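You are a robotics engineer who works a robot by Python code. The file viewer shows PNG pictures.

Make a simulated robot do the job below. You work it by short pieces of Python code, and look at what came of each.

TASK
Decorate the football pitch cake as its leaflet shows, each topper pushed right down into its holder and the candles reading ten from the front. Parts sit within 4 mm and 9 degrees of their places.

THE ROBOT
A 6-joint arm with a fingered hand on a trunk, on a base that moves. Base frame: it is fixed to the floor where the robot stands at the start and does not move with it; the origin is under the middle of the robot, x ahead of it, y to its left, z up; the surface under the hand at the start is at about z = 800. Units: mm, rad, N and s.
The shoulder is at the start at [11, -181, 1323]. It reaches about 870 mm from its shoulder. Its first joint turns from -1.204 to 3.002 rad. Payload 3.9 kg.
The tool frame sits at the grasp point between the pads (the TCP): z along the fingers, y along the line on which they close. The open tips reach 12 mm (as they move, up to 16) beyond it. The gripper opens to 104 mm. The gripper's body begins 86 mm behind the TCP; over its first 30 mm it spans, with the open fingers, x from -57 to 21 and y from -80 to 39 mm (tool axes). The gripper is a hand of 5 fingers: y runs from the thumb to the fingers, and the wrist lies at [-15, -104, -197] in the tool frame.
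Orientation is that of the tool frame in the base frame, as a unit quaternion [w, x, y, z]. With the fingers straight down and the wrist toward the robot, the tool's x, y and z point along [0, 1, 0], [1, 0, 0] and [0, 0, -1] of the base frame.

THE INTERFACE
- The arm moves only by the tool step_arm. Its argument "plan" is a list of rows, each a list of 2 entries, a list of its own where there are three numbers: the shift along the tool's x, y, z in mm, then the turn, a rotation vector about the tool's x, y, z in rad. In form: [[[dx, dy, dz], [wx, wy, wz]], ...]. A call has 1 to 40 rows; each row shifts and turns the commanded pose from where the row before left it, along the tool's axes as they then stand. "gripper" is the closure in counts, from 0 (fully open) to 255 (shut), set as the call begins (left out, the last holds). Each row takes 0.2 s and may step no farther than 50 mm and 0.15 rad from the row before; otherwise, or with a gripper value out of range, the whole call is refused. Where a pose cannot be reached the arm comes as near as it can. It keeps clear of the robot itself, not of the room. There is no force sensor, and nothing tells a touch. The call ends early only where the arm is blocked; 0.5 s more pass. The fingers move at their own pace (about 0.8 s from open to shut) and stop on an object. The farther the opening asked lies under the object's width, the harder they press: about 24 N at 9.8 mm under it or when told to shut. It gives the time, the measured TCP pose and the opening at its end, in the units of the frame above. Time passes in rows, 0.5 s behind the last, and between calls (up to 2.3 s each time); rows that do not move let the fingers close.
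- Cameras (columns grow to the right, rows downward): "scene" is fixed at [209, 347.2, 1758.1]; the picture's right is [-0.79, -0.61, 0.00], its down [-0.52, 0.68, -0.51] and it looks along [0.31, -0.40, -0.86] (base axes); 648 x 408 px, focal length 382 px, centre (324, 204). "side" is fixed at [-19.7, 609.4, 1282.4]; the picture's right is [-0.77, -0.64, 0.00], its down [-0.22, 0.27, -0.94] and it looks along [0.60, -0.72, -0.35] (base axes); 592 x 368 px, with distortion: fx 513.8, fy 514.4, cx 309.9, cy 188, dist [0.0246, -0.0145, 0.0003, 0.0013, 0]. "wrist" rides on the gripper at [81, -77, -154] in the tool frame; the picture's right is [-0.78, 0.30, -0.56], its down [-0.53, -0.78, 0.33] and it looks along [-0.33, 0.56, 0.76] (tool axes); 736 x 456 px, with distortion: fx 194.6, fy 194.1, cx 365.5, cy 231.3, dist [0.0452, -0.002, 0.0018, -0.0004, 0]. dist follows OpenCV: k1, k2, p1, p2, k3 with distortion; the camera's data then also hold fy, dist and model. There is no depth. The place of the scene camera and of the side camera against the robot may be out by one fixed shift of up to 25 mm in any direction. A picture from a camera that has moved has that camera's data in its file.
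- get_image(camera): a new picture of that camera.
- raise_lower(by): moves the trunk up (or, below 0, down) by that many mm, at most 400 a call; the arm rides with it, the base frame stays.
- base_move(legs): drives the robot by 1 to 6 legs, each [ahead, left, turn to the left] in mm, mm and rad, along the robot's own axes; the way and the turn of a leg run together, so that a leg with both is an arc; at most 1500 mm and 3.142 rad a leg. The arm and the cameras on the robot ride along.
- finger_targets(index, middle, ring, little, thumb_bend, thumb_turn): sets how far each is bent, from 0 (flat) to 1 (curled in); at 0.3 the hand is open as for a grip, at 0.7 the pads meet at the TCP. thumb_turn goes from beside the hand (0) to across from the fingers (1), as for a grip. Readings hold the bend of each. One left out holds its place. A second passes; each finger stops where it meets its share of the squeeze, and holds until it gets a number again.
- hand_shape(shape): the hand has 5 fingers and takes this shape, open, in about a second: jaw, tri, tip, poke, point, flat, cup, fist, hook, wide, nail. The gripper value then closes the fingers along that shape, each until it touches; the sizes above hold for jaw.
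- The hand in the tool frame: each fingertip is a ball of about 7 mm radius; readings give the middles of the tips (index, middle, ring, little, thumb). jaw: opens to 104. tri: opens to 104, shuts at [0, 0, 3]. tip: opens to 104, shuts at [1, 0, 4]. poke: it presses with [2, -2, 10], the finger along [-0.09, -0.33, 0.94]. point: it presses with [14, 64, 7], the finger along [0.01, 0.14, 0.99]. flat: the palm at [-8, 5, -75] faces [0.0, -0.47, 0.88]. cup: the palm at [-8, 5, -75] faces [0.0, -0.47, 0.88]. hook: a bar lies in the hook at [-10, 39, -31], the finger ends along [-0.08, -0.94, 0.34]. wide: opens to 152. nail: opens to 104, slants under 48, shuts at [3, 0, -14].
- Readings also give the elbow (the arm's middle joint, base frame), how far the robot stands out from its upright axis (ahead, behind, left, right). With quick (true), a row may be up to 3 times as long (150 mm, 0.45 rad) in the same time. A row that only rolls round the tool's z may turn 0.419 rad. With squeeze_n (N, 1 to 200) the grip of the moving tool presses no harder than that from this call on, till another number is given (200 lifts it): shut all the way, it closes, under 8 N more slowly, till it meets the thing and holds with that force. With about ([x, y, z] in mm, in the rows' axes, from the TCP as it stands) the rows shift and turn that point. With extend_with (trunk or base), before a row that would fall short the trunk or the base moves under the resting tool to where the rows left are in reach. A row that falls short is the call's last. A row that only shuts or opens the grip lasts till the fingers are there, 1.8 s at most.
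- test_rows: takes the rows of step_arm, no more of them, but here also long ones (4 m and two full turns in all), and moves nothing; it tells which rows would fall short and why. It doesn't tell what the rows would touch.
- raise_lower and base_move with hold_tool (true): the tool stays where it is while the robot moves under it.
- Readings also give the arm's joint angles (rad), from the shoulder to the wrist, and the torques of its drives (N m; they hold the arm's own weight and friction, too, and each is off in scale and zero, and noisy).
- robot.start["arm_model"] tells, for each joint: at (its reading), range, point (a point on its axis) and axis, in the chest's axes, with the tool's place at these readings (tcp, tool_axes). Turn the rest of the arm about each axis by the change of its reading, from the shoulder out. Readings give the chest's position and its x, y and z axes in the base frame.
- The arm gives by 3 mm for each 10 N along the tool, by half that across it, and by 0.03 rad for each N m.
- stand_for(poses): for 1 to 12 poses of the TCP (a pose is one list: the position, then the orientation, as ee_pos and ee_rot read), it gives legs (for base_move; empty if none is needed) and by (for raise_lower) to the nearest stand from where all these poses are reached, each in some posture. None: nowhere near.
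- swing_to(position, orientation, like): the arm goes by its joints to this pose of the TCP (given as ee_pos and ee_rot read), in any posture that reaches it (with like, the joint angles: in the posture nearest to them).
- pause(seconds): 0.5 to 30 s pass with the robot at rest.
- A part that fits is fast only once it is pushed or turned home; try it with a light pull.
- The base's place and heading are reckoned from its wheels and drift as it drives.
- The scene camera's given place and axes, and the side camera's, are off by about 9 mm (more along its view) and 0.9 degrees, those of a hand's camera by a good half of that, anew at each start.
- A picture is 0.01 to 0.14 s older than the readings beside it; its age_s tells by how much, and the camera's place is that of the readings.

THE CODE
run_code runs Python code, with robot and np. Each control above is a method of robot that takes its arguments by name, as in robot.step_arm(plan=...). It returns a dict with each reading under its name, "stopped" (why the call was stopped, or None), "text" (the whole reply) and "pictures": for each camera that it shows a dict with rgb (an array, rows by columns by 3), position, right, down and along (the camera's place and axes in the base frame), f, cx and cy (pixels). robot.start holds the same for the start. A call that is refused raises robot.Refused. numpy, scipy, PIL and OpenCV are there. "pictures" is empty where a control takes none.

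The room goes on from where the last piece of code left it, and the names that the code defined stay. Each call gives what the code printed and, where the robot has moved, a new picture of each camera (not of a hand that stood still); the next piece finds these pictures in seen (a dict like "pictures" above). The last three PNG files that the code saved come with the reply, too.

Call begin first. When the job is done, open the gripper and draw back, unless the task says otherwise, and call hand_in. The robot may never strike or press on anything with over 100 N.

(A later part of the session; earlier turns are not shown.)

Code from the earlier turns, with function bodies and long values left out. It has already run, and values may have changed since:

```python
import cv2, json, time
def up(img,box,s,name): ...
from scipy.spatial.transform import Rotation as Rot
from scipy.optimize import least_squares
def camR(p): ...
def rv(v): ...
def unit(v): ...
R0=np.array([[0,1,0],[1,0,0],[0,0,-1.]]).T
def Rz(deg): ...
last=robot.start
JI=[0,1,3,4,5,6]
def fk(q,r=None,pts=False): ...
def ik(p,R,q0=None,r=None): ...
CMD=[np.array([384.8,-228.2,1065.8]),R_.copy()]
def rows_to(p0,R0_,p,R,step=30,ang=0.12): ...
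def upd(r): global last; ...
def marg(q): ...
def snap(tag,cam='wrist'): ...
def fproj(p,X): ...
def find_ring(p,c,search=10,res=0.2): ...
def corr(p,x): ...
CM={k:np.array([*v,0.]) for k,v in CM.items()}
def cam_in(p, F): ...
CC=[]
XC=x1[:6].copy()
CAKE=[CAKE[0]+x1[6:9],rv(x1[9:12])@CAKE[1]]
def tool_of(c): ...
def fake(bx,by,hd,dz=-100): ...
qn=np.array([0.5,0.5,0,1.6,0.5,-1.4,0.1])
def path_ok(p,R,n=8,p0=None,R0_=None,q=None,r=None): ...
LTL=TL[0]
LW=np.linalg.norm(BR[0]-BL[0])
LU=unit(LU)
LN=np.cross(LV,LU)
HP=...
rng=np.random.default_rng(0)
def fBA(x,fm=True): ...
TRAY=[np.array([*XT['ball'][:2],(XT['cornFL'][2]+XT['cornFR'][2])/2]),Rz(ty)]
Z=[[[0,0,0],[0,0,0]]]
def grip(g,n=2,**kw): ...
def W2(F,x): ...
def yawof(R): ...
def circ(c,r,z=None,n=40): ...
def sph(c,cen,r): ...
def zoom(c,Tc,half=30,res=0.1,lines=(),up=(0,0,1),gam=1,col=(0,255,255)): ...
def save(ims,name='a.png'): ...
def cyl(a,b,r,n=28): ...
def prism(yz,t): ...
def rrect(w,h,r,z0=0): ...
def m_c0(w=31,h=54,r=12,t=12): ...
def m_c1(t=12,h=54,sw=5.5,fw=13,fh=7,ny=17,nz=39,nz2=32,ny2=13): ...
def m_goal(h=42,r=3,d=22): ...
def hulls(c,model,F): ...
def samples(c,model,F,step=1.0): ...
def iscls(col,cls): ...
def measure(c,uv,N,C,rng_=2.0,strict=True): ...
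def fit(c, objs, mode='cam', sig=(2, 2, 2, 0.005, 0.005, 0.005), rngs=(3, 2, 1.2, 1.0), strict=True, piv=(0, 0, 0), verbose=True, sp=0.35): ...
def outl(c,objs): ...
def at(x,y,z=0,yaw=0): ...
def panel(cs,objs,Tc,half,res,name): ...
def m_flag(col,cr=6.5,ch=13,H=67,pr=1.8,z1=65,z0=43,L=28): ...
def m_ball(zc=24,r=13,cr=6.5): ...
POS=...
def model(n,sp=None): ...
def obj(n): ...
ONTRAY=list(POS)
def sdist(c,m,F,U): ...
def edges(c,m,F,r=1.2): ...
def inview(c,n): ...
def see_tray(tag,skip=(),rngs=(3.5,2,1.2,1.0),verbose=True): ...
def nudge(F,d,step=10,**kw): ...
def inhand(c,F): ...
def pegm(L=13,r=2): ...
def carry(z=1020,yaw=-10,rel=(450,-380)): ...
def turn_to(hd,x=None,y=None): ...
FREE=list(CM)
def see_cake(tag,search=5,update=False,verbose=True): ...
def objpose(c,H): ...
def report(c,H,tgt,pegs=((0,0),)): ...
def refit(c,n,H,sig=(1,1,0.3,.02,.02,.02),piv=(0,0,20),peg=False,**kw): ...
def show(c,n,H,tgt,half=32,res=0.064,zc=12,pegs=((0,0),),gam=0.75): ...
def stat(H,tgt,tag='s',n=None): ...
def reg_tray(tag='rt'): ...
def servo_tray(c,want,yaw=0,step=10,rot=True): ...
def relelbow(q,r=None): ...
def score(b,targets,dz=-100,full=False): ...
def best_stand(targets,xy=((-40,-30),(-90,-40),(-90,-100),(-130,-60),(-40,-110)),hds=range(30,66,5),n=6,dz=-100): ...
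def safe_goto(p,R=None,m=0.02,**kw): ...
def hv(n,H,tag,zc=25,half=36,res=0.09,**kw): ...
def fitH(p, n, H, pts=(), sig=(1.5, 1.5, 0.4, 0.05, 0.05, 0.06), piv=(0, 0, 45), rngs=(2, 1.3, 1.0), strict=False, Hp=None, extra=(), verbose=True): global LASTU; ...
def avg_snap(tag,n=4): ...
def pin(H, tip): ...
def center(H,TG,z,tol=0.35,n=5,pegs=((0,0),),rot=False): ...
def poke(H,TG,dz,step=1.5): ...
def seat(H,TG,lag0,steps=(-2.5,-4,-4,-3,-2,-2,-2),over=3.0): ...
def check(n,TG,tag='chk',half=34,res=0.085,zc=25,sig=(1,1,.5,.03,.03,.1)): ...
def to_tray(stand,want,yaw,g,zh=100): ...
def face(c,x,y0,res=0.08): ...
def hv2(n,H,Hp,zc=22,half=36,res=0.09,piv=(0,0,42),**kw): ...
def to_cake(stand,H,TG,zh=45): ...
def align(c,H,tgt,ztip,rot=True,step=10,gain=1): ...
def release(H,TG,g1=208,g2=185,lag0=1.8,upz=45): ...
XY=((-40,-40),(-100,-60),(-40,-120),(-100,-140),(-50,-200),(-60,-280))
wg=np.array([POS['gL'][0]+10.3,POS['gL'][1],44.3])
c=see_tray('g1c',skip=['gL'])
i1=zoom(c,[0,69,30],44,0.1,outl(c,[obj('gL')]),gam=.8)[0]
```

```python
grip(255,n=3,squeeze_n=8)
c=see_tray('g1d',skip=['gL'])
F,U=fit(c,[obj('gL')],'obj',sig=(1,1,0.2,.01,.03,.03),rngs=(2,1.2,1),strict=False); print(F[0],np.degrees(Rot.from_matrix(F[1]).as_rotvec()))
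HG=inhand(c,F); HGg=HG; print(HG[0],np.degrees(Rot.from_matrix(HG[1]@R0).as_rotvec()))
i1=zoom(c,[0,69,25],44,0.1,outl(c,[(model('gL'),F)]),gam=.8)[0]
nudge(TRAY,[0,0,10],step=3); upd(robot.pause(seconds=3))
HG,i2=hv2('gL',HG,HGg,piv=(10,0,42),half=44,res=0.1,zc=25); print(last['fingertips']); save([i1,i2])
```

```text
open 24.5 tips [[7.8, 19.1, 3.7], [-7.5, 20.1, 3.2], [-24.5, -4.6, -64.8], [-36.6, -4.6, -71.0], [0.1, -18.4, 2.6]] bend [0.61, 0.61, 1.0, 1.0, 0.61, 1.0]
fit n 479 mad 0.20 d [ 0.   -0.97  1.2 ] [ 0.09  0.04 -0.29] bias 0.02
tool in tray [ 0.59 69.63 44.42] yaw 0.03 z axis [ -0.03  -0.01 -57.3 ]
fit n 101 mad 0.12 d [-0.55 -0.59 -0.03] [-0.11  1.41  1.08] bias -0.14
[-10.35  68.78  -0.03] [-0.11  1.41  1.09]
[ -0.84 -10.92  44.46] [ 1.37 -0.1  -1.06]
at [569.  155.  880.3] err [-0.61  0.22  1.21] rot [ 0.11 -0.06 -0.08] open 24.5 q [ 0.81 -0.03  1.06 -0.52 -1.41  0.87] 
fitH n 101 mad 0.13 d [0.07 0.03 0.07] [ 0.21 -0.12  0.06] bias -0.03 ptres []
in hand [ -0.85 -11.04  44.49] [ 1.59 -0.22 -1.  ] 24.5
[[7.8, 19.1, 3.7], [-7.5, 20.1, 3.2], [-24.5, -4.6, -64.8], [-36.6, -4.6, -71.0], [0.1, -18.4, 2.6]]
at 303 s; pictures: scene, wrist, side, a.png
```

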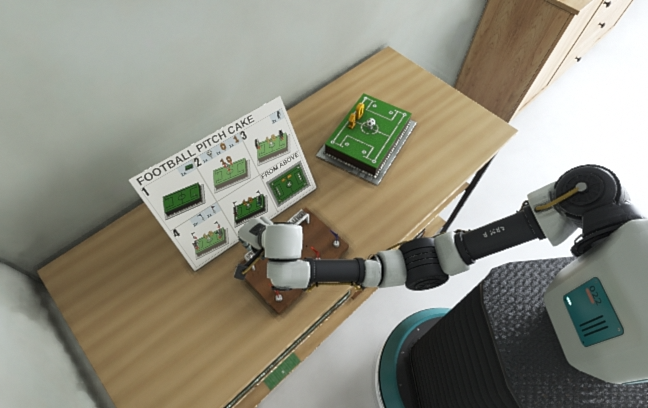

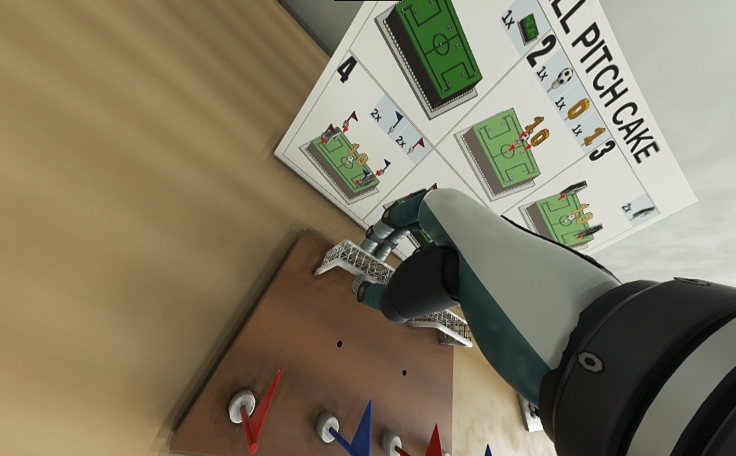

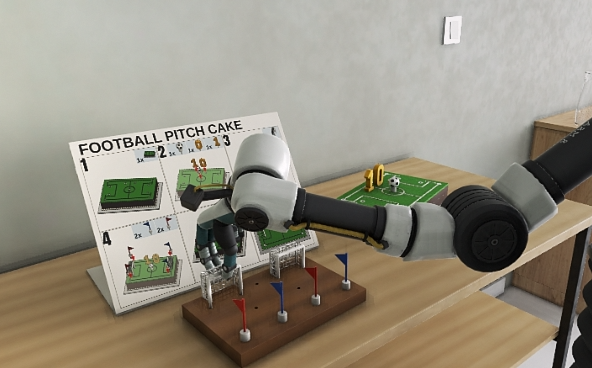

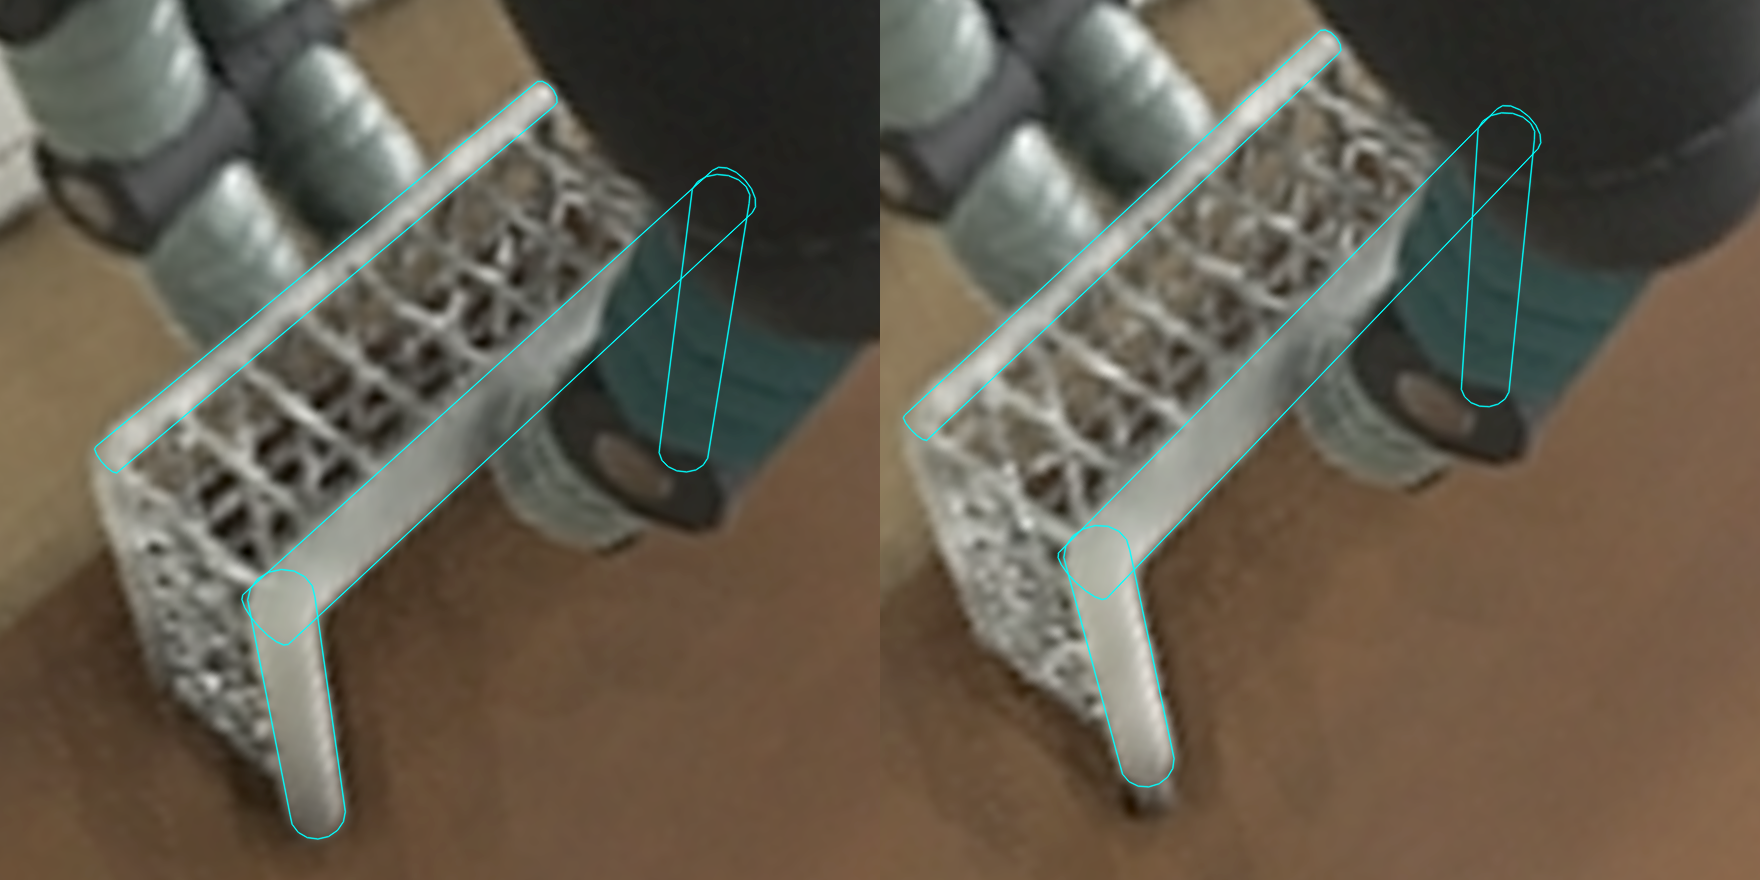

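```python
nudge(TRAY,[0,0,13],step=3); upd(robot.pause(seconds=3))
HG,i1=hv2('gL',HG,HGg,piv=(10,0,42),half=46,res=0.11,zc=18)
nudge(TRAY,[-10,0,100],step=20); ONTRAY.remove('gL')
HG,i2=hv2('gL',HG,HGg,piv=(10,0,42),half=46,res=0.11,zc=18); save([i1,i2])
TG=at(0,96,0,90)
Rt=CAKE[1]@Rz(90)@R0; pt=W2(CAKE,[0,106,170]); print(pt)
for mid,y in(([540,-60,1030],45),([560,-100,1030],55),([520,-100,1030],50),([580,-130,1030],60)):
    Rm=Rz(y)@R0; m1,q=path_ok(mid,Rm); m2,q2=path_ok(pt,Rt,p0=np.array(mid,float),R0_=Rm,q=q); print(mid,y,m1,m2,q2)
```

```text
at [568.8 153.8 892.6] err [-0.81 -0.98  0.51] rot [ 0.2   0.01 -0.17] open 22.6 q [ 0.83 -0.03  1.09 -0.52 -1.44  0.85] 
fitH n 96 mad 0.13 d [-0.21 -0.42  0.14] [ 0.05  1.17 -0.56] bias -0.06 ptres []
in hand [ -0.31 -11.37  44.59] [ 1.41  1.06 -1.63] 22.6
at [557.6 156.4 991.7] err [-2.11  0.24 -0.39] rot [ 0.11 -0.06 -0.17] open 22.6 q [ 0.94 -0.05  1.22 -0.53 -1.66  0.74] 
fitH n 69 mad 0.13 d [-0.26 -0.72  0.06] [ 0.63  1.74 -0.12] bias -0.03 ptres []
in hand [  0.14 -12.09  44.39] [ 1.98  1.65 -1.2 ] 22.6
[ 563.83 -286.41 1026.91]
[540, -60, 1030] 45 0.19387944553054054 0.33778756107340113 [-0.18  1.79  0.    1.08  2.52 -1.4  -1.51]
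[560, -100, 1030] 55 0.22622778284327494 0.33778756107359353 [-0.18  1.79  0.    1.08  2.52 -1.4  -1.51]
[520, -100, 1030] 50 0.17386034087346158 0.3276976337490737 [ 0.19  1.57  0.    1.15  2.15 -1.55 -1.33]
[580, -130, 1030] 60 0.24892592396083663 0.337787561073405 [-0.18  1.79  0.    1.08  2.52 -1.4  -1.51]
at 309 s; pictures: scene, wrist, side, a.png
```

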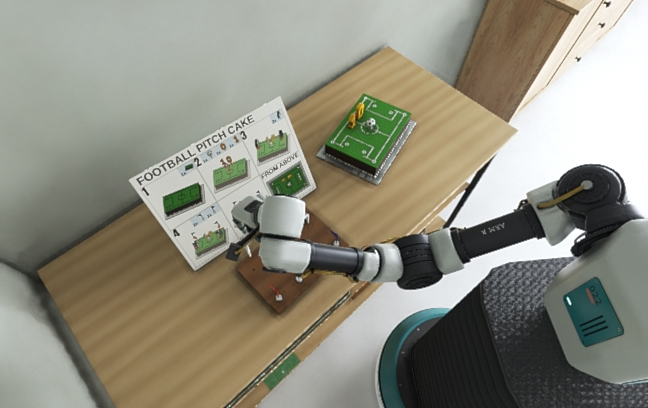

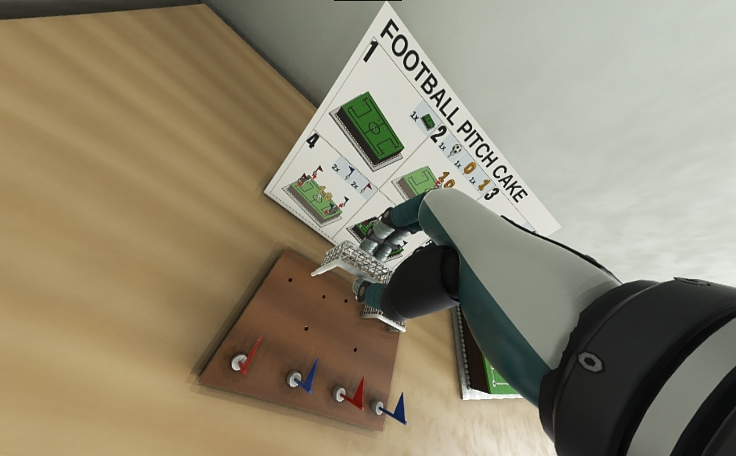

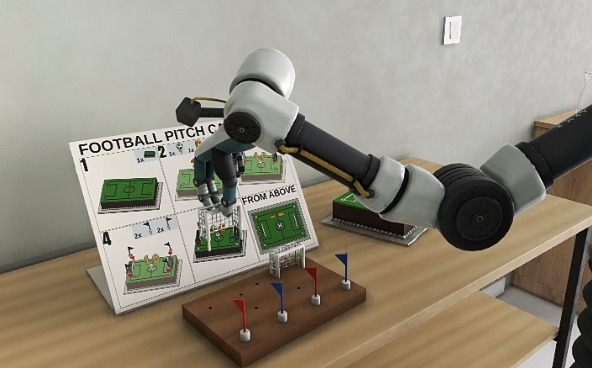

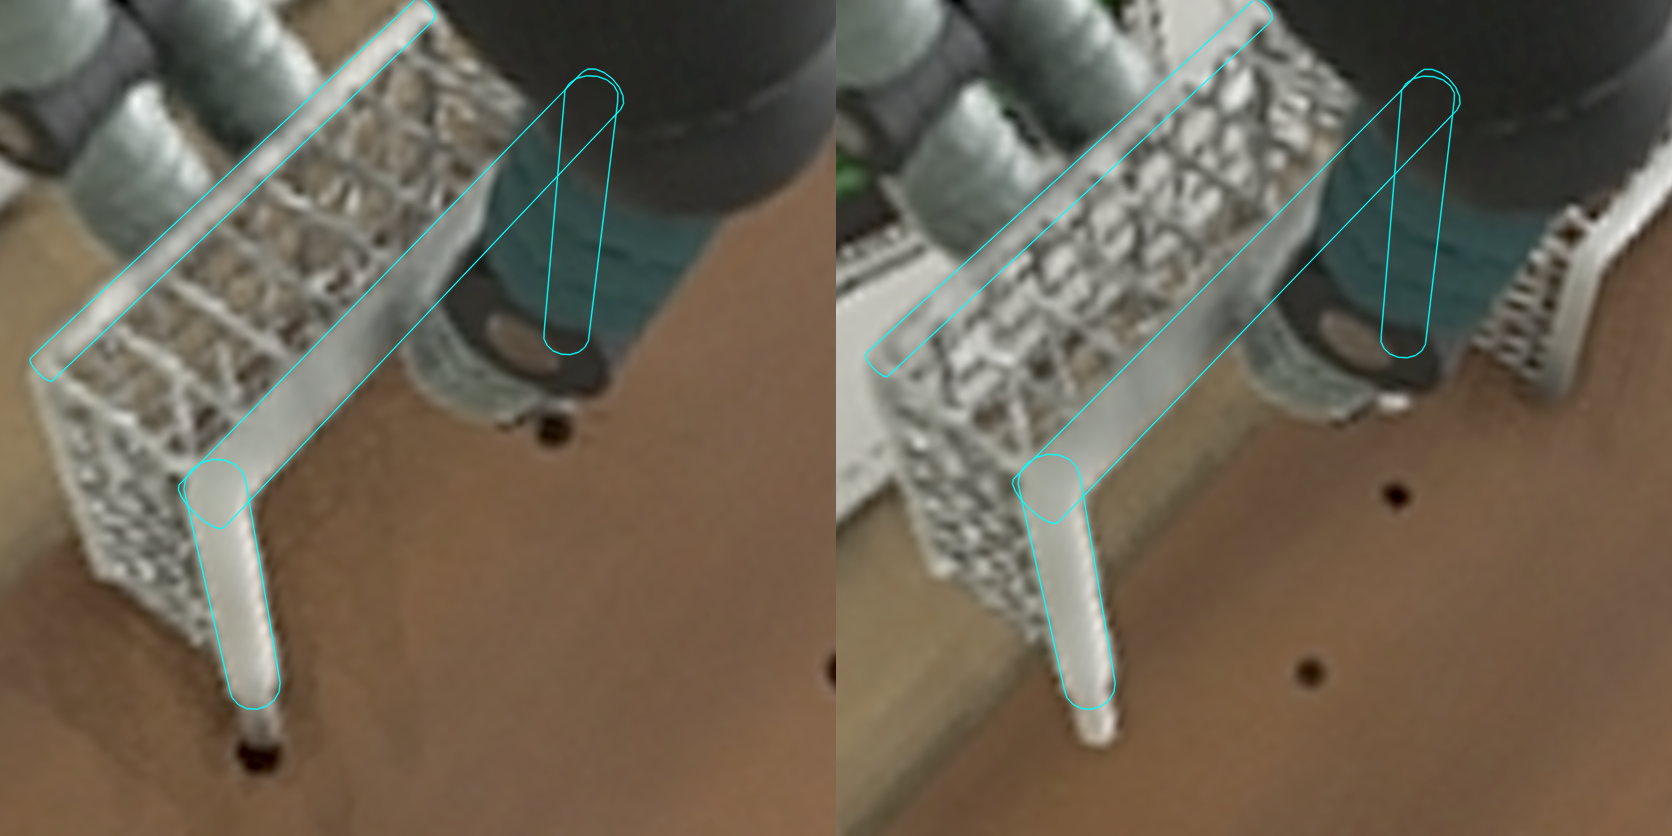

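```python
def cond(q,r=None):
    p,R=fk(q,r); Jm=[]
    for i in JI:
        q2=np.array(q,float); q2[i]+=1e-4; p2,R2=fk(q2,r); Jm.append(np.r_[(p2-p)/300,Rot.from_matrix(R2@R.T).as_rotvec()]/1e-4)
    return np.linalg.svd(np.array(Jm))[1][-1]
print('cond of past placements',[round(cond([a[0],a[1],0,*a[2:]]),3) for a in([0.27,0.97,1.74,0.81,-1.27,0.3],[0.48,0.7,1.65,0.47,-1.39,0.35],[0.81,-0.03,1.06,-0.52,-1.41,0.87],[-0.18,1.79,1.08,2.52,-1.4,-1.51])])
def score(b,targets,dz=-100,full=False):
    r=fake(*b,dz); ms=[];es=[];zs=[];cs=[]
    for p,R in targets:
        q,e=ik(np.array(p,float),R,qn,r); ms.append(marg(q)-e/100); E=fk(q,r,True)[2][3]; cs.append(cond(q,r))
        es.append(np.hypot(E[0]-b[0],E[1]-b[1])); zs.append(E[2]+max(0,(320+0.145*E[1])-E[0]-20)*2)
    s=float(min(min(ms),(min(es)-230)/100,(min(zs)-900)/100,(min(cs)-0.03)*3))
    return (round(s,2),round(min(ms),2),round(min(es)),round(min(zs)),round(float(min(cs)),3)) if full else round(s,2)
XY=((-40,-40),(-100,-60),(-40,-120),(-100,-140),(-50,-200),(-60,-280))
for nm,pos,yaw in(('L',[0,106,0],90),('R',[0,-106,0],-90)):
    tg=[(W2(CAKE,np.array(pos)+[0,0,z]),CAKE[1]@Rz(yaw)@R0) for z in(44,150)]
    print(nm,best_stand(tg,xy=XY,hds=range(-30,61,10),n=6))
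```

```text
cond of past placements [np.float64(0.209), np.float64(0.308), np.float64(0.352), np.float64(0.031)]
L [((0.33, 0.33, 453, 1032, 0.223), -60, -280, 40), ((0.3, 0.3, 471, 1060, 0.19), -40, -120, 30), ((0.29, 0.4, 490, 1099, 0.128), -100, -140, 40), ((0.28, 0.36, 492, 1102, 0.125), -40, -40, 30), ((0.15, 0.15, 436, 1018, 0.266), -50, -200, 30), ((0.14, 0.14, 355, 1121, 0.087), -60, -280, 0)]
R [((0.34, 0.34, 400, 1067, 0.197), -40, -40, 0), ((0.3, 0.3, 363, 1096, 0.141), -40, -120, -10), ((0.29, 0.29, 408, 1083, 0.158), -100, -140, 10), ((0.28, 0.28, 442, 1064, 0.177), -100, -60, 20), ((0.22, 0.22, 369, 1042, 0.263), -40, -120, 0), ((0.2, 0.2, 412, 1030, 0.266), -40, -40, 10)]
at 309 s; pictures: none, as the robot has not moved
```

```python
safe_goto([540,20,1030],Rz(20)@R0,step=25,ang=0.1)
c=to_cake((-40,-120,30),HG,TG,35)
GP=((0,30),(0,-30))
HG=fitH(c,'gL',HG,Hp=HGg,piv=(10,0,42),rngs=(2.5,1.5,1)); report(c,HG,TG,GP)
save([show(c,'gL',HG,TG,zc=10,half=50,res=0.1,pegs=GP)])
```

```text
at [ 537.4   19.9 1030.9] err [-2.6 -0.1  0.9] rot [-0.28  0.2  -0.05] open 22.6 q [ 0.7   0.38  1.86  0.16 -1.9   0.35] 
at [ 479.4  -49.3 1031. ] err [-1.07 -1.48  1.  ] rot [ 0.3  -0.17 -0.11] open 22.5 q [ 0.25  1.11  2.26  0.86 -1.56  0.75] 
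base [ -41.5 -116.4] 29.851101126315893 tcp [ 537.1 -224.4 1031.2] cmd diff [-0.84 -2.4   1.2 ] [ 0.19 -0.13 -0.06]
Traceback (most recent call last):
  File "code82", line 3, in <module>
    c=to_cake((-40,-120,30),HG,TG,35)
  File "code70", line 8, in to_cake
    safe_goto([pt[0],pt[1],1025],Rt,step=25,ang=0.1); safe_goto(pt+[0,0,PEG+zh],step=20)
    ~~~~~~~~~^^^^^^^^^^^^^^^^^^^^^^^^^^^^^^^^^^^^^^^
  File "code51", line 7, in safe_goto
    if 'would fall short' in t: raise RuntimeError(t)
                                ^^^^^^^^^^^^^^^^^^^^^
RuntimeError: would fall short: row 1, 2, 3, 4, 5, 6, 7, 8, 9, 10 (row 1: the arm can't take that pose from this posture; short by 3.0 mm and 0.052 rad; another posture of the arm reaches the last pose; with extend_with the robot looks for a place from which the rows are in reach)
fingertips at the last pose, as now bent (base frame): [[554.0, -265.0, 1021.0], [571.0, -264.0, 1021.0], [589.0, -287.0, 1090.0], [601.0, -286.0, 1096.0], [565.0, -302.0, 1022.0]]
at 316 s; pictures: scene, wrist, side
```

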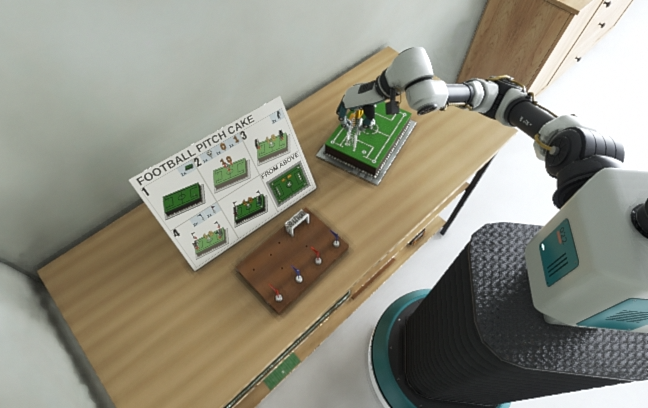

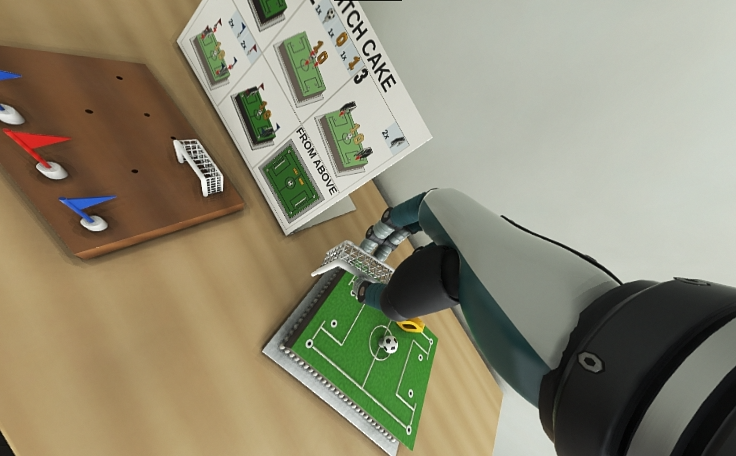

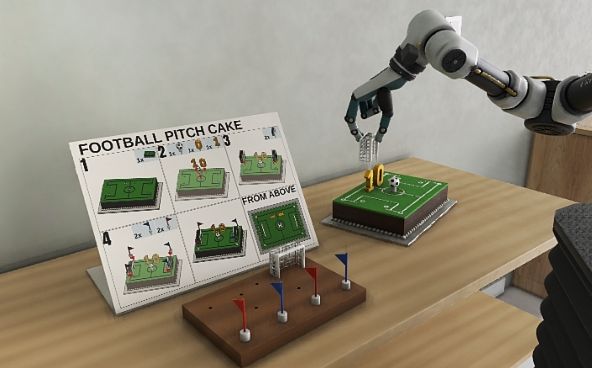

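```python
def jpath(p,R,n=10,show_=True):
    q0,_=ik(CMD[0],CMD[1]); q1,e=ik(np.array(p,float),R,qn); assert e<0.5,e
    out=[]
    for s in np.linspace(0,1,n+1)[1:]:
        q=q0+s*(q1-q0); pp,RR=fk(q); out.append((pp,RR,q))
        if show_: print(pp,'yaw %.0f'%yawof(RR@R0.T),'tilt %.1f'%np.degrees(np.arccos(-RR[2,2])),'cond %.3f'%cond(q),'leaf %.0f'%((HP@RR.T+pp-LTL)@LN).min())
    return out
print(last['joint angles'],cond(last['joint angles']))
Rt=CAKE[1]@Rz(90)@R0; pt=W2(CAKE,[0,106,150])
jp=jpath(pt,Rt); print(jp[-1][2])
```

```text
[0.25, 1.105, 0.0, 2.26, 0.855, -1.564, 0.752] 0.07066306190171226
[ 541.68 -237.86 1022.73] yaw 26 tilt 4.4 cond 0.073 leaf 76
[ 545.18 -249.98 1015.84] yaw 32 tilt 8.1 cond 0.089 leaf 65
[ 547.91 -260.61 1010.39] yaw 39 tilt 10.9 cond 0.105 leaf 57
[ 550.16 -269.62 1006.28] yaw 47 tilt 12.8 cond 0.120 leaf 51
[ 552.17 -276.92 1003.39] yaw 55 tilt 13.5 cond 0.134 leaf 50
[ 554.14 -282.44 1001.66] yaw 63 tilt 13.1 cond 0.148 leaf 52
[ 556.21 -286.14 1001.06] yaw 71 tilt 11.5 cond 0.160 leaf 57
[ 558.48 -288.01 1001.66] yaw 80 tilt 8.8 cond 0.171 leaf 57
[ 561.01 -288.07 1003.55] yaw 88 tilt 5.0 cond 0.181 leaf 58
[ 563.83 -286.41 1006.91] yaw 96 tilt 0.3 cond 0.189 leaf 61
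[ 0.52  1.12  0.    1.59  1.71 -1.71 -0.94]
at 316 s; pictures: none, as the robot has not moved
```

```python
def seg(p0,R0_,p1,R1,q,n=6):
    w=Rot.from_matrix(R0_.T@R1).as_rotvec(); m=9;cm=9;lf=1e9
    for s in np.linspace(0,1,n+1)[1:]:
        pp,RR=p0+s*(p1-p0),R0_@rv(w*s); q,e=ik(pp,RR,q); m=min(m,marg(q)-e/100); cm=min(cm,cond(q))
        X=HP@RR.T+pp; u=(X-LTL)@LU; d=(X-LTL)@LN; lf=min(lf,np.hypot(np.maximum(d,0),np.maximum(u-LW,0)).min())
    return m,cm,lf,q
def route(p,R,n=40,z=None):
    p=np.array(p,float); y0=yawof(CMD[1]@R0.T); y1=yawof(R@R0.T); best=[]; q0=np.array(last['joint angles'])
    for i in range(n):
        s=rng.uniform(0,1); pm=(CMD[0]+p)/2+[rng.uniform(-100,100),rng.uniform(-150,150),0]; pm[2]=z or max(CMD[0][2],p[2]); Rm=Rz(y0+(y1-y0)*s)@R0
        a=seg(CMD[0],CMD[1],pm,Rm,q0)
        if a[0]<0.05: continue
        b=seg(pm,Rm,p,R,a[3])
        if b[0]<0.05 or min(a[2],b[2])<45: continue
        best.append((min(a[1],b[1])+0.05*min(a[0],b[0]),pm,Rm,a[:3],b[:3]))
    best.sort(key=lambda x:-x[0]); print(best[0][1],yawof(best[0][2]@R0.T),np.array(best[0][3]),np.array(best[0][4])); return best[0][1],best[0][2]
pt=W2(CAKE,[0,106,160])
pm,Rm=route(pt,Rt,60)
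print(robot.test_rows(plan=rows_to(CMD[0],CMD[1],pm,Rm,25,0.1)+rows_to(pm,Rm,pt,Rt,25,0.1))['text'])
```

```text
[ 615.43 -153.16 1031.2 ] 19.79860333078601 [ 0.14  0.13 46.04] [ 0.24  0.18 49.41]
every row is in reach
fingertips at the last pose, as now bent (base frame): [[554.0, -268.0, 1013.0], [571.0, -266.0, 1013.0], [589.0, -288.0, 1082.0], [601.0, -287.0, 1088.0], [566.0, -304.0, 1014.0]]
at 316 s; pictures: scene, wrist, side
```

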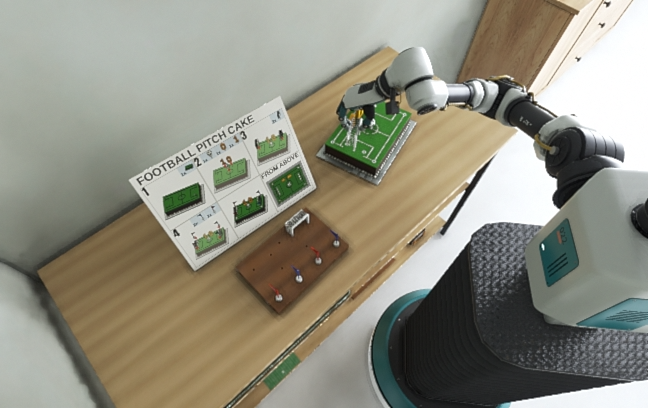

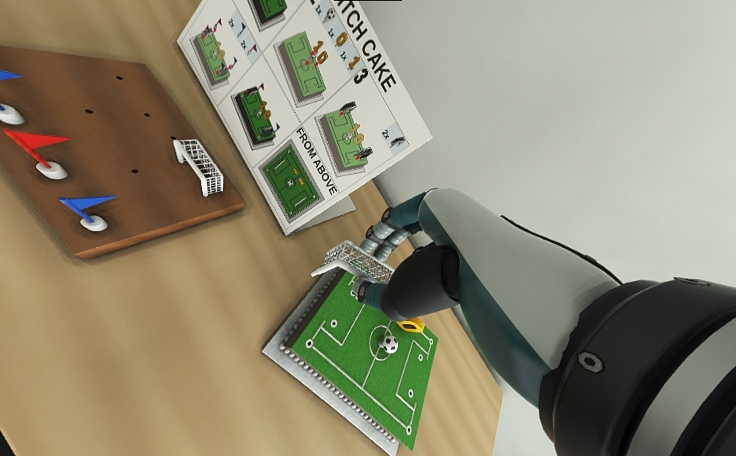

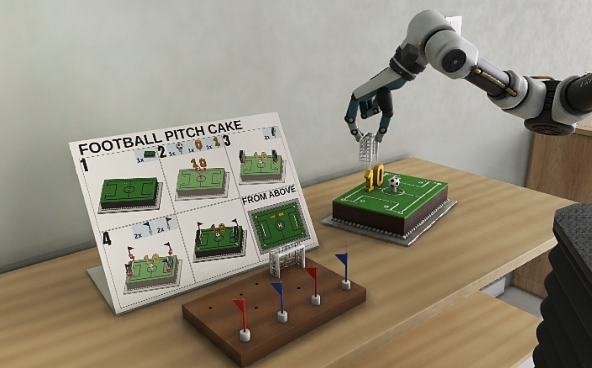

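```python
pm=np.array([585,-145,1031.])
print(robot.test_rows(plan=rows_to(CMD[0],CMD[1],pm,Rm,25,0.1)+rows_to(pm,Rm,pt,Rt,25,0.1))['text'][:200])
safe_goto(pm,Rm,step=20,ang=0.1); safe_goto(pt,Rt,step=20,ang=0.1)
safe_goto(W2(CAKE,[0,107,95]),step=20)
c=see_cake('k1',search=14,update=True)
GP=((0,30),(0,-30))
HG=fitH(c,'gL',HG,Hp=HGg,piv=(10,0,42),rngs=(2.5,1.5,1)); report(c,HG,TG,GP)
save([show(c,'gL',HG,TG,zc=10,half=50,res=0.1,pegs=GP)])
```

```text
every row is in reach
fingertips at the last pose, as now bent (base frame): [[554.0, -268.0, 1013.0], [571.0, -266.0, 1013.0], [589.0, -288.0, 1082.0], [601.0, -287.0, 1088.0], [566.0, -304.0, 1014.0
at [ 585.8 -144.5 1030.8] err [ 0.8  0.5 -0.2] rot [-0.16 -0.03  0.15] open 22.5 q [ 0.67  0.37  1.95  0.27 -1.92  0.24] 
at [ 564.3 -285.2 1017.3] err [0.47 1.21 0.39] rot [0.1  0.35 0.55] open 22.5 q [ 0.56  1.11  1.6   1.71 -1.75 -0.91] 
at [ 565.1 -283.8  953. ] err [1.37 1.61 1.09] rot [-0.11 -0.01  0.32] open 22.5 q [ 0.42  1.07  1.59  1.65 -1.63 -1.  ] 
pnp n 3 ['FL', 'GLF', 'GLB'] rms 0.005 shift [-1.36 -1.85 -0.33]
cake [ 575.52 -389.47  857.24] 5.946260755178652
tool in cake [ -0.25 105.34  96.71] yaw 90.09 z axis [  0.3  -0.1 -57.3]
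fitH n 82 mad 0.08 d [-0.44 -0.25  0.  ] [ 0.32  1.43 -1.02] bias 0.00 ptres []
  base [ 0.44 -2.15 52.33] tips [array([ 0.16, -3.85, 34.9 ]), array([ 0.11, -1.58, 33.79])] rot [-1.79  1.02  2.18]
at 322 s; pictures: scene, wrist, side, a.png
```

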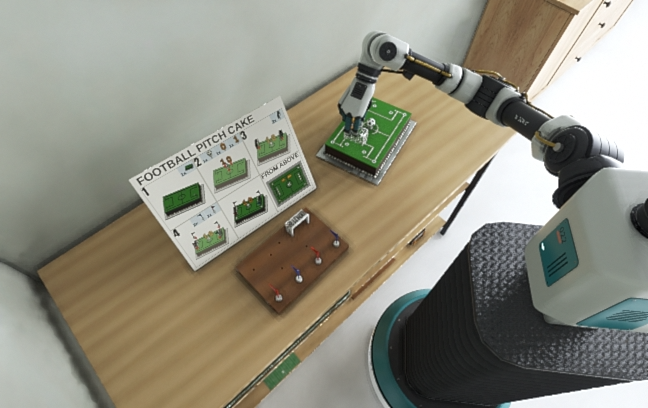

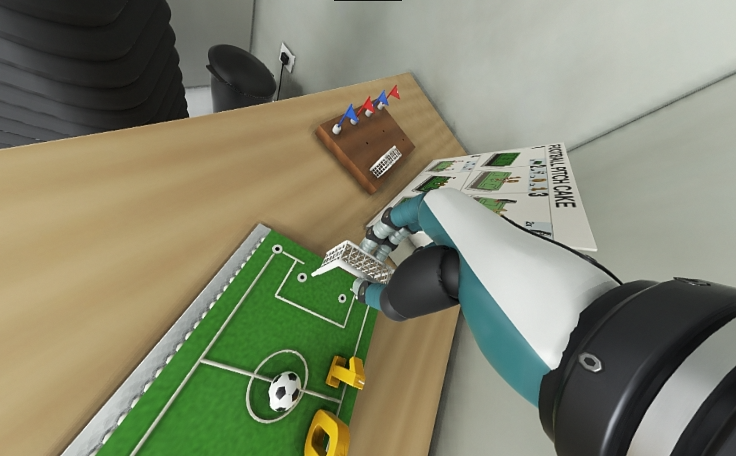

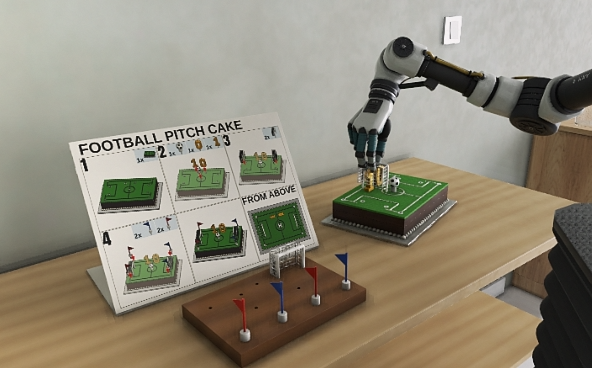

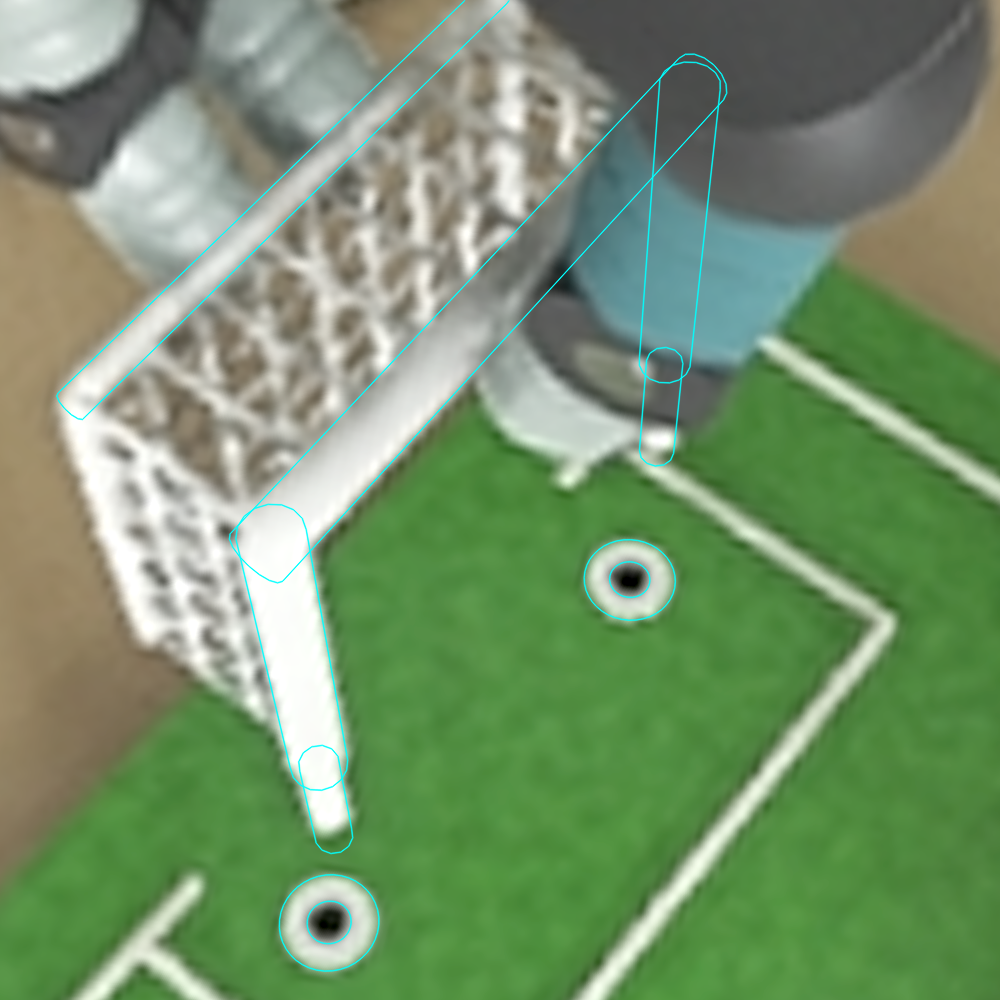

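```python
LP=np.array([72,66,46,112,26,0.8])
def cake_lines(lp=None):
    a,b,w,g,r,h=LP if lp is None else lp; P=[];Tn=[]
    def ln(p0,p1,st=3.):
        p0=np.array([*p0,h],float);p1=np.array([*p1,h],float);n=ln.n.pop(0) if False else max(2,int(round(np.linalg.norm((p1-p0).round(-1))/st)))
        for s in np.linspace(0,1,n): P.append(p0+s*(p1-p0));Tn.append(unit(p1-p0))
    for sx in(-1,1):
        for sy in(-1,1):
            ln((sx*a,sy*6),(sx*a,sy*98)); ln((sx*w,sy*73),(sx*w,sy*106)); ln((sx*51,sy*g),(sx*62,sy*g))
        ln((-40,sx*b),(40,sx*b)); ln((sx*32,0),(sx*64,0)); ln((sx*10,0),(sx*21,0))
    for t in np.radians(np.arange(15,166,6)):
        for sg in(1,-1): P.append([r*np.cos(t),sg*r*np.sin(t),h]);Tn.append([-np.sin(t),sg*np.cos(t),0])
    return np.array(P),np.array(Tn)
def ridges(c,P,Tn,srch=2.5):
    Nn=np.c_[-Tn[:,1],Tn[:,0],0*Tn[:,0]]; ts=np.arange(-srch-4,srch+4.01,0.25)
    X=P[:,None]+ts[None,:,None]*Nn[:,None]; uv=fproj(c,X.reshape(-1,3)).reshape(len(P),len(ts),2).astype(np.float32)
    col=cv2.remap(c['rgb'].astype(np.float32),uv[...,0],uv[...,1],cv2.INTER_CUBIC); out=np.full(len(P),np.nan)
    ins=(uv[...,0].min(1)>3)&(uv[...,0].max(1)<732)&(uv[...,1].min(1)>3)&(uv[...,1].max(1)<452)
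    L=col@np.array([.45,.2,.35],np.float32); green=(col[...,1]>1.25*col[...,0])&(col[...,1]>1.4*col[...,2])
    for i in np.where(ins)[0]:
        j=16+np.argmax(L[i,16:-16])
        if not(green[i,j-16:j-13].all() and green[i,j+14:j+17].all()): continue
        bg=(L[i,j-16:j-12].mean()+L[i,j+13:j+17].mean())/2; pk=L[i,j]
        if pk<bg*1.5+15: continue
        w=np.clip((L[i,j-13:j+14]-bg)/(pk-bg)-0.2,0,0.5)
        if w[0]>0 or w[-1]>0: continue
        out[i]=(ts[j-13:j+14]*w).sum()/w.sum()
    k=np.isfinite(out); U=fproj(c,P[k]+out[k,None]*Nn[k]); t=fproj(c,P[k]+Tn[k])-fproj(c,P[k]); t/=np.linalg.norm(t,axis=1)[:,None]
    return k,U,np.c_[-t[:,1],t[:,0]]
for it in range(2):
    P_,T_=cake_lines(); Ms=[(cc,*ridges(cc,P_,T_)) for cc in CC]
    def f(x):
        P2,_=cake_lines(x); return np.concatenate([((fproj(cc,P2[k])-U)*N).sum(1) for cc,k,U,N in Ms])
    s=least_squares(f,LP,loss='soft_l1',f_scale=0.2); LP=s.x; print(LP,len(s.fun),np.median(abs(s.fun)))
LPT=cake_lines()
def pnp2(c0,keys,search=4,sp=3.,sr=0.006,verbose=False):
    c=c0
    for it in range(3 if search>6 else 2):
        oo=[]
        for k in keys:
            u=fproj(c,CM[k])[0]
            if not(5<u[0]<730 and 5<u[1]<450): continue
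            uv,s,X=find_ring(c,CM[k],search if it==0 else 2.5)
            if s>0.88 and 6<uv[0]<729 and 6<uv[1]<449: oo.append((k,uv,s))
        X=np.array([CM[o[0]] for o in oo]).reshape(-1,3);U=np.array([o[1] for o in oo]).reshape(-1,2)
        uselines=not(it==0 and search>6 and len(oo)>=2)
        k,UL,N=ridges(c,*LPT,srch=min(search,8) if it==0 else 1.5); PL=LPT[0][k]
        def f(x):
            cc=corr(c0,x); return np.r_[((fproj(cc,X)-U)/0.06).ravel() if len(X) else[],(((fproj(cc,PL)-UL)*N).sum(1)/0.35) if uselines else[],x[:3]/sp,x[3:]/sr]
        s=least_squares(f,np.zeros(6) if it==0 else s.x,loss='soft_l1',f_scale=1.5,x_scale=[1,1,1,.005,.005,.005]); c=corr(c0,s.x)
    mad=np.median(abs(((fproj(c,PL)-UL)*N).sum(1)))
    if verbose or mad>0.25 or len(PL)<40: print('pnp2',[o[0] for o in oo],len(PL),'mad %.2f'%mad,'shift',c['position']-c0['position'])
    return c
def see_cake(tag,search=4,update=False,verbose=True):
    p=snap(tag); cw=corr(p,XC); c=pnp2(cam_in(cw,CAKE),FREE,search=search,verbose=verbose,sp=3 if search<6 else 10,sr=0.006 if search<6 else 0.02)
    if update:
        R=Rz(yawof(camR(cw)@camR(c).T)); CAKE[1]=R; o=cw['position']-R@c['position']; CAKE[0]=np.array([o[0],o[1],CAKE[0][2]]); print('cake',o,yawof(R))
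    t,R=tool_of(c)
    if verbose: print('tool in cake',t,'yaw %.2f'%yawof(R@R0.T),'z axis',R[:,2]*57.3)
    return c
for cc in CC[:8]:
    c2=pnp2(cc,[]); print(tool_of(c2)[0]-tool_of(cc)[0],end=' ')
c=see_cake('x',update=True); c2=pnp2(c,['FL']); print(tool_of(c2)[0])
```

```text
[ 72.18  65.8   46.16 111.85  25.97  -0.03] 4731 0.18133695455331433
[ 72.19  65.8   46.16 111.85  25.97  -0.03] 4732 0.1822821182577299
[-0.21 -0.14 -0.33] [-0.39  0.   -0.71] [-0.17  0.03 -0.73] [-0.1   0.09 -0.44] [ 0.71  0.09 -0.35] [-0.13  0.03 -0.82] [ 0.03 -0.01 -0.35] [-0.06 -0.11 -0.34] Traceback (most recent call last):
  File "code86", line 64, in <module>
    c=see_cake('x',update=True); c2=pnp2(c,['FL']); print(tool_of(c2)[0])
  File "code86", line 56, in see_cake
    p=snap(tag); cw=corr(p,XC); c=pnp2(cam_in(cw,CAKE),FREE,search=search,verbose=verbose,sp=3 if search<6 else 10,sr=0.006 if search<6 else 0.02)
                                  ~~~~^^^^^^^^^^^^^^^^^^^^^^^^^^^^^^^^^^^^^^^^^^^^^^^^^^^^^^^^^^^^^^^^^^^^^^^^^^^^^^^^^^^^^^^^^^^^^^^^^^^^^^^^^^^^
  File "code86", line 51, in pnp2
    s=least_squares(f,np.zeros(6) if it==0 else s.x,loss='soft_l1',f_scale=1.5,x_scale=[1,1,1,.005,.005,.005]); c=corr(c0,s.x)
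                                                ^^^
AttributeError: 'float' object has no attribute 'x'
at 322 s; pictures: none, as the robot has not moved
```

```python
P_,T_=cake_lines(); Nn=np.c_[-T_[:,1],T_[:,0],0*T_[:,0]]
rowsL=[[] for _ in P_]
for cc in CC:
    k,U,N=ridges(cc,P_,T_); idx=np.where(k)[0]; u0=fproj(cc,P_[k])
    a=((fproj(cc,P_[k]+Nn[k])-u0)*N).sum(1); b=((fproj(cc,P_[k]+[0,0,1])-u0)*N).sum(1); r=((U-u0)*N).sum(1)
    for j,i in enumerate(idx): rowsL[i].append((a[j],b[j],r[j]))
sol=np.zeros((len(P_),2))
for i in range(len(P_)):
    nb=[j for j in range(len(P_)) if np.linalg.norm(P_[j]-P_[i])<10 and abs(T_[j]@T_[i])>0.8]
    A=np.array([r for j in nb for r in rowsL[j]]); A=A/np.abs(A[:,:1])
    sol[i]=least_squares(lambda x:np.r_[(A[:,:2]@x-A[:,2])/0.2,x/1.0],np.zeros(2),loss='soft_l1').x
print(np.percentile(sol,[5,25,50,75,95],axis=0).T)
LPT=(P_+Nn*sol[:,:1]+np.outer(sol[:,1],[0,0,1]),T_)
def pnp2(c0,keys,search=4,sp=3.,sr=0.006,verbose=False):
    c=c0; x=np.zeros(6)
    for it in range(3 if search>6 else 2):
        oo=[]
        for k in keys:
            u=fproj(c,CM[k])[0]
            if not(5<u[0]<730 and 5<u[1]<450): continue
            uv,sc_,X=find_ring(c,CM[k],search if it==0 else 2.5)
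            if sc_>0.9 and 6<uv[0]<729 and 6<uv[1]<449: oo.append((k,uv,sc_))
        X=np.array([CM[o[0]] for o in oo]).reshape(-1,3);U=np.array([o[1] for o in oo]).reshape(-1,2)
        uselines=not(it==0 and search>6 and len(oo)>=2)
        k,UL,N=ridges(c,*LPT,srch=min(search,8) if it==0 else 1.5); PL=LPT[0][k]
        def f(x):
            cc=corr(c0,x); return np.r_[((fproj(cc,X)-U)/0.06).ravel() if len(X) else[],(((fproj(cc,PL)-UL)*N).sum(1)/0.4) if uselines else[],x[:3]/sp,x[3:]/sr]
        x=least_squares(f,x,loss='soft_l1',f_scale=1.5,x_scale=[1,1,1,.005,.005,.005]).x; c=corr(c0,x)
    mad=np.median(abs(((fproj(c,PL)-UL)*N).sum(1)))
    if verbose or mad>0.25 or len(PL)<40: print('pnp2',[o[0] for o in oo],len(PL),'mad %.2f'%mad,'shift',c['position']-c0['position'])
    return c
for cc in CC[:11]:
    c2=pnp2(cc,[]); print(tool_of(c2)[0]-tool_of(cc)[0],end=' ')
c=see_cake('x',update=True); c2=pnp2(c,['FL'],verbose=True); print(tool_of(c2)[0]); c2=pnp2(c,[],verbose=True); print(tool_of(c2)[0])
```

```text
[[-0.52 -0.26 -0.12  0.28  0.51]
 [ 0.06  0.27  0.4   0.52  0.69]]
[0.22 0.03 0.16] [ 0.2  -0.11 -0.06] [ 0.03 -0.07 -0.08] [-0.02  0.01 -0.02] [ 0.1  -0.01 -0.05] [ 0.03 -0.01 -0.14] [-0.05  0.05  0.08] [ 0.18 -0.02  0.09] [-0.11  0.2   0.04] [-0.08  0.16  0.07] [ 0.03 -0.08  0.03] pnp2 ['FL', 'GLF', 'GLB'] 186 mad 0.07 shift [ 0.61 -1.01 -0.38]
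cake [ 574.81 -388.52  857.29] 5.946410780822135
tool in cake [ -0.03 104.92  96.76] yaw 90.09 z axis [  0.15   0.14 -57.3 ]
pnp2 ['FL'] 186 mad 0.07 shift [ 0.11  0.15 -0.01]
[  0.02 104.97  96.66]
pnp2 [] 186 mad 0.06 shift [ 0.65 -0.25  0.34]
[  0.2  104.83  96.96]
at 322 s; pictures: none, as the robot has not moved
```

```python
FREE.remove('GLF');FREE.remove('GLB')
def gpegs(L=13.5): return [(cyl([0,y,0],[0,y,-L],2,12),'w') for y in(30,-30)]
align(c,HG,TG,12); c=see_cake('x',verbose=False)
p=avg_snap('gv'); HG=fitH(p,'gL',HG,Hp=HGg,piv=(10,0,42),rngs=(1.5,1),extra=gpegs()); report(c,HG,TG,GP)
align(c,HG,TG,3); c=see_cake('x',verbose=False); report(c,HG,TG,GP)
save([show(c,'gL',HG,TG,zc=5,half=42,res=0.08,pegs=GP)]); up(robot.get_image(camera='side')['pictures']['side']['rgb'],(335,140,405,210),13,'b.png')
```

```text
fitH n 98 mad 0.08 d [-0.61 -0.36  0.14] [ 0.49  1.65 -0.65] bias -0.02 ptres []
  base [-0.34 -0.97 29.76] tips [array([-0.47, -0.82, 11.99]), array([-0.48, -1.39, 11.53])] rot [-0.41  0.44 -0.55]
  base [ 0.38 -0.6  21.09] tips [array([ 0.37, -0.62,  3.11]), array([ 0.37, -0.65,  3.07])] rot [-0.11  0.03 -0.03]
at 324 s; pictures: scene, wrist, side, a.png, b.png
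```

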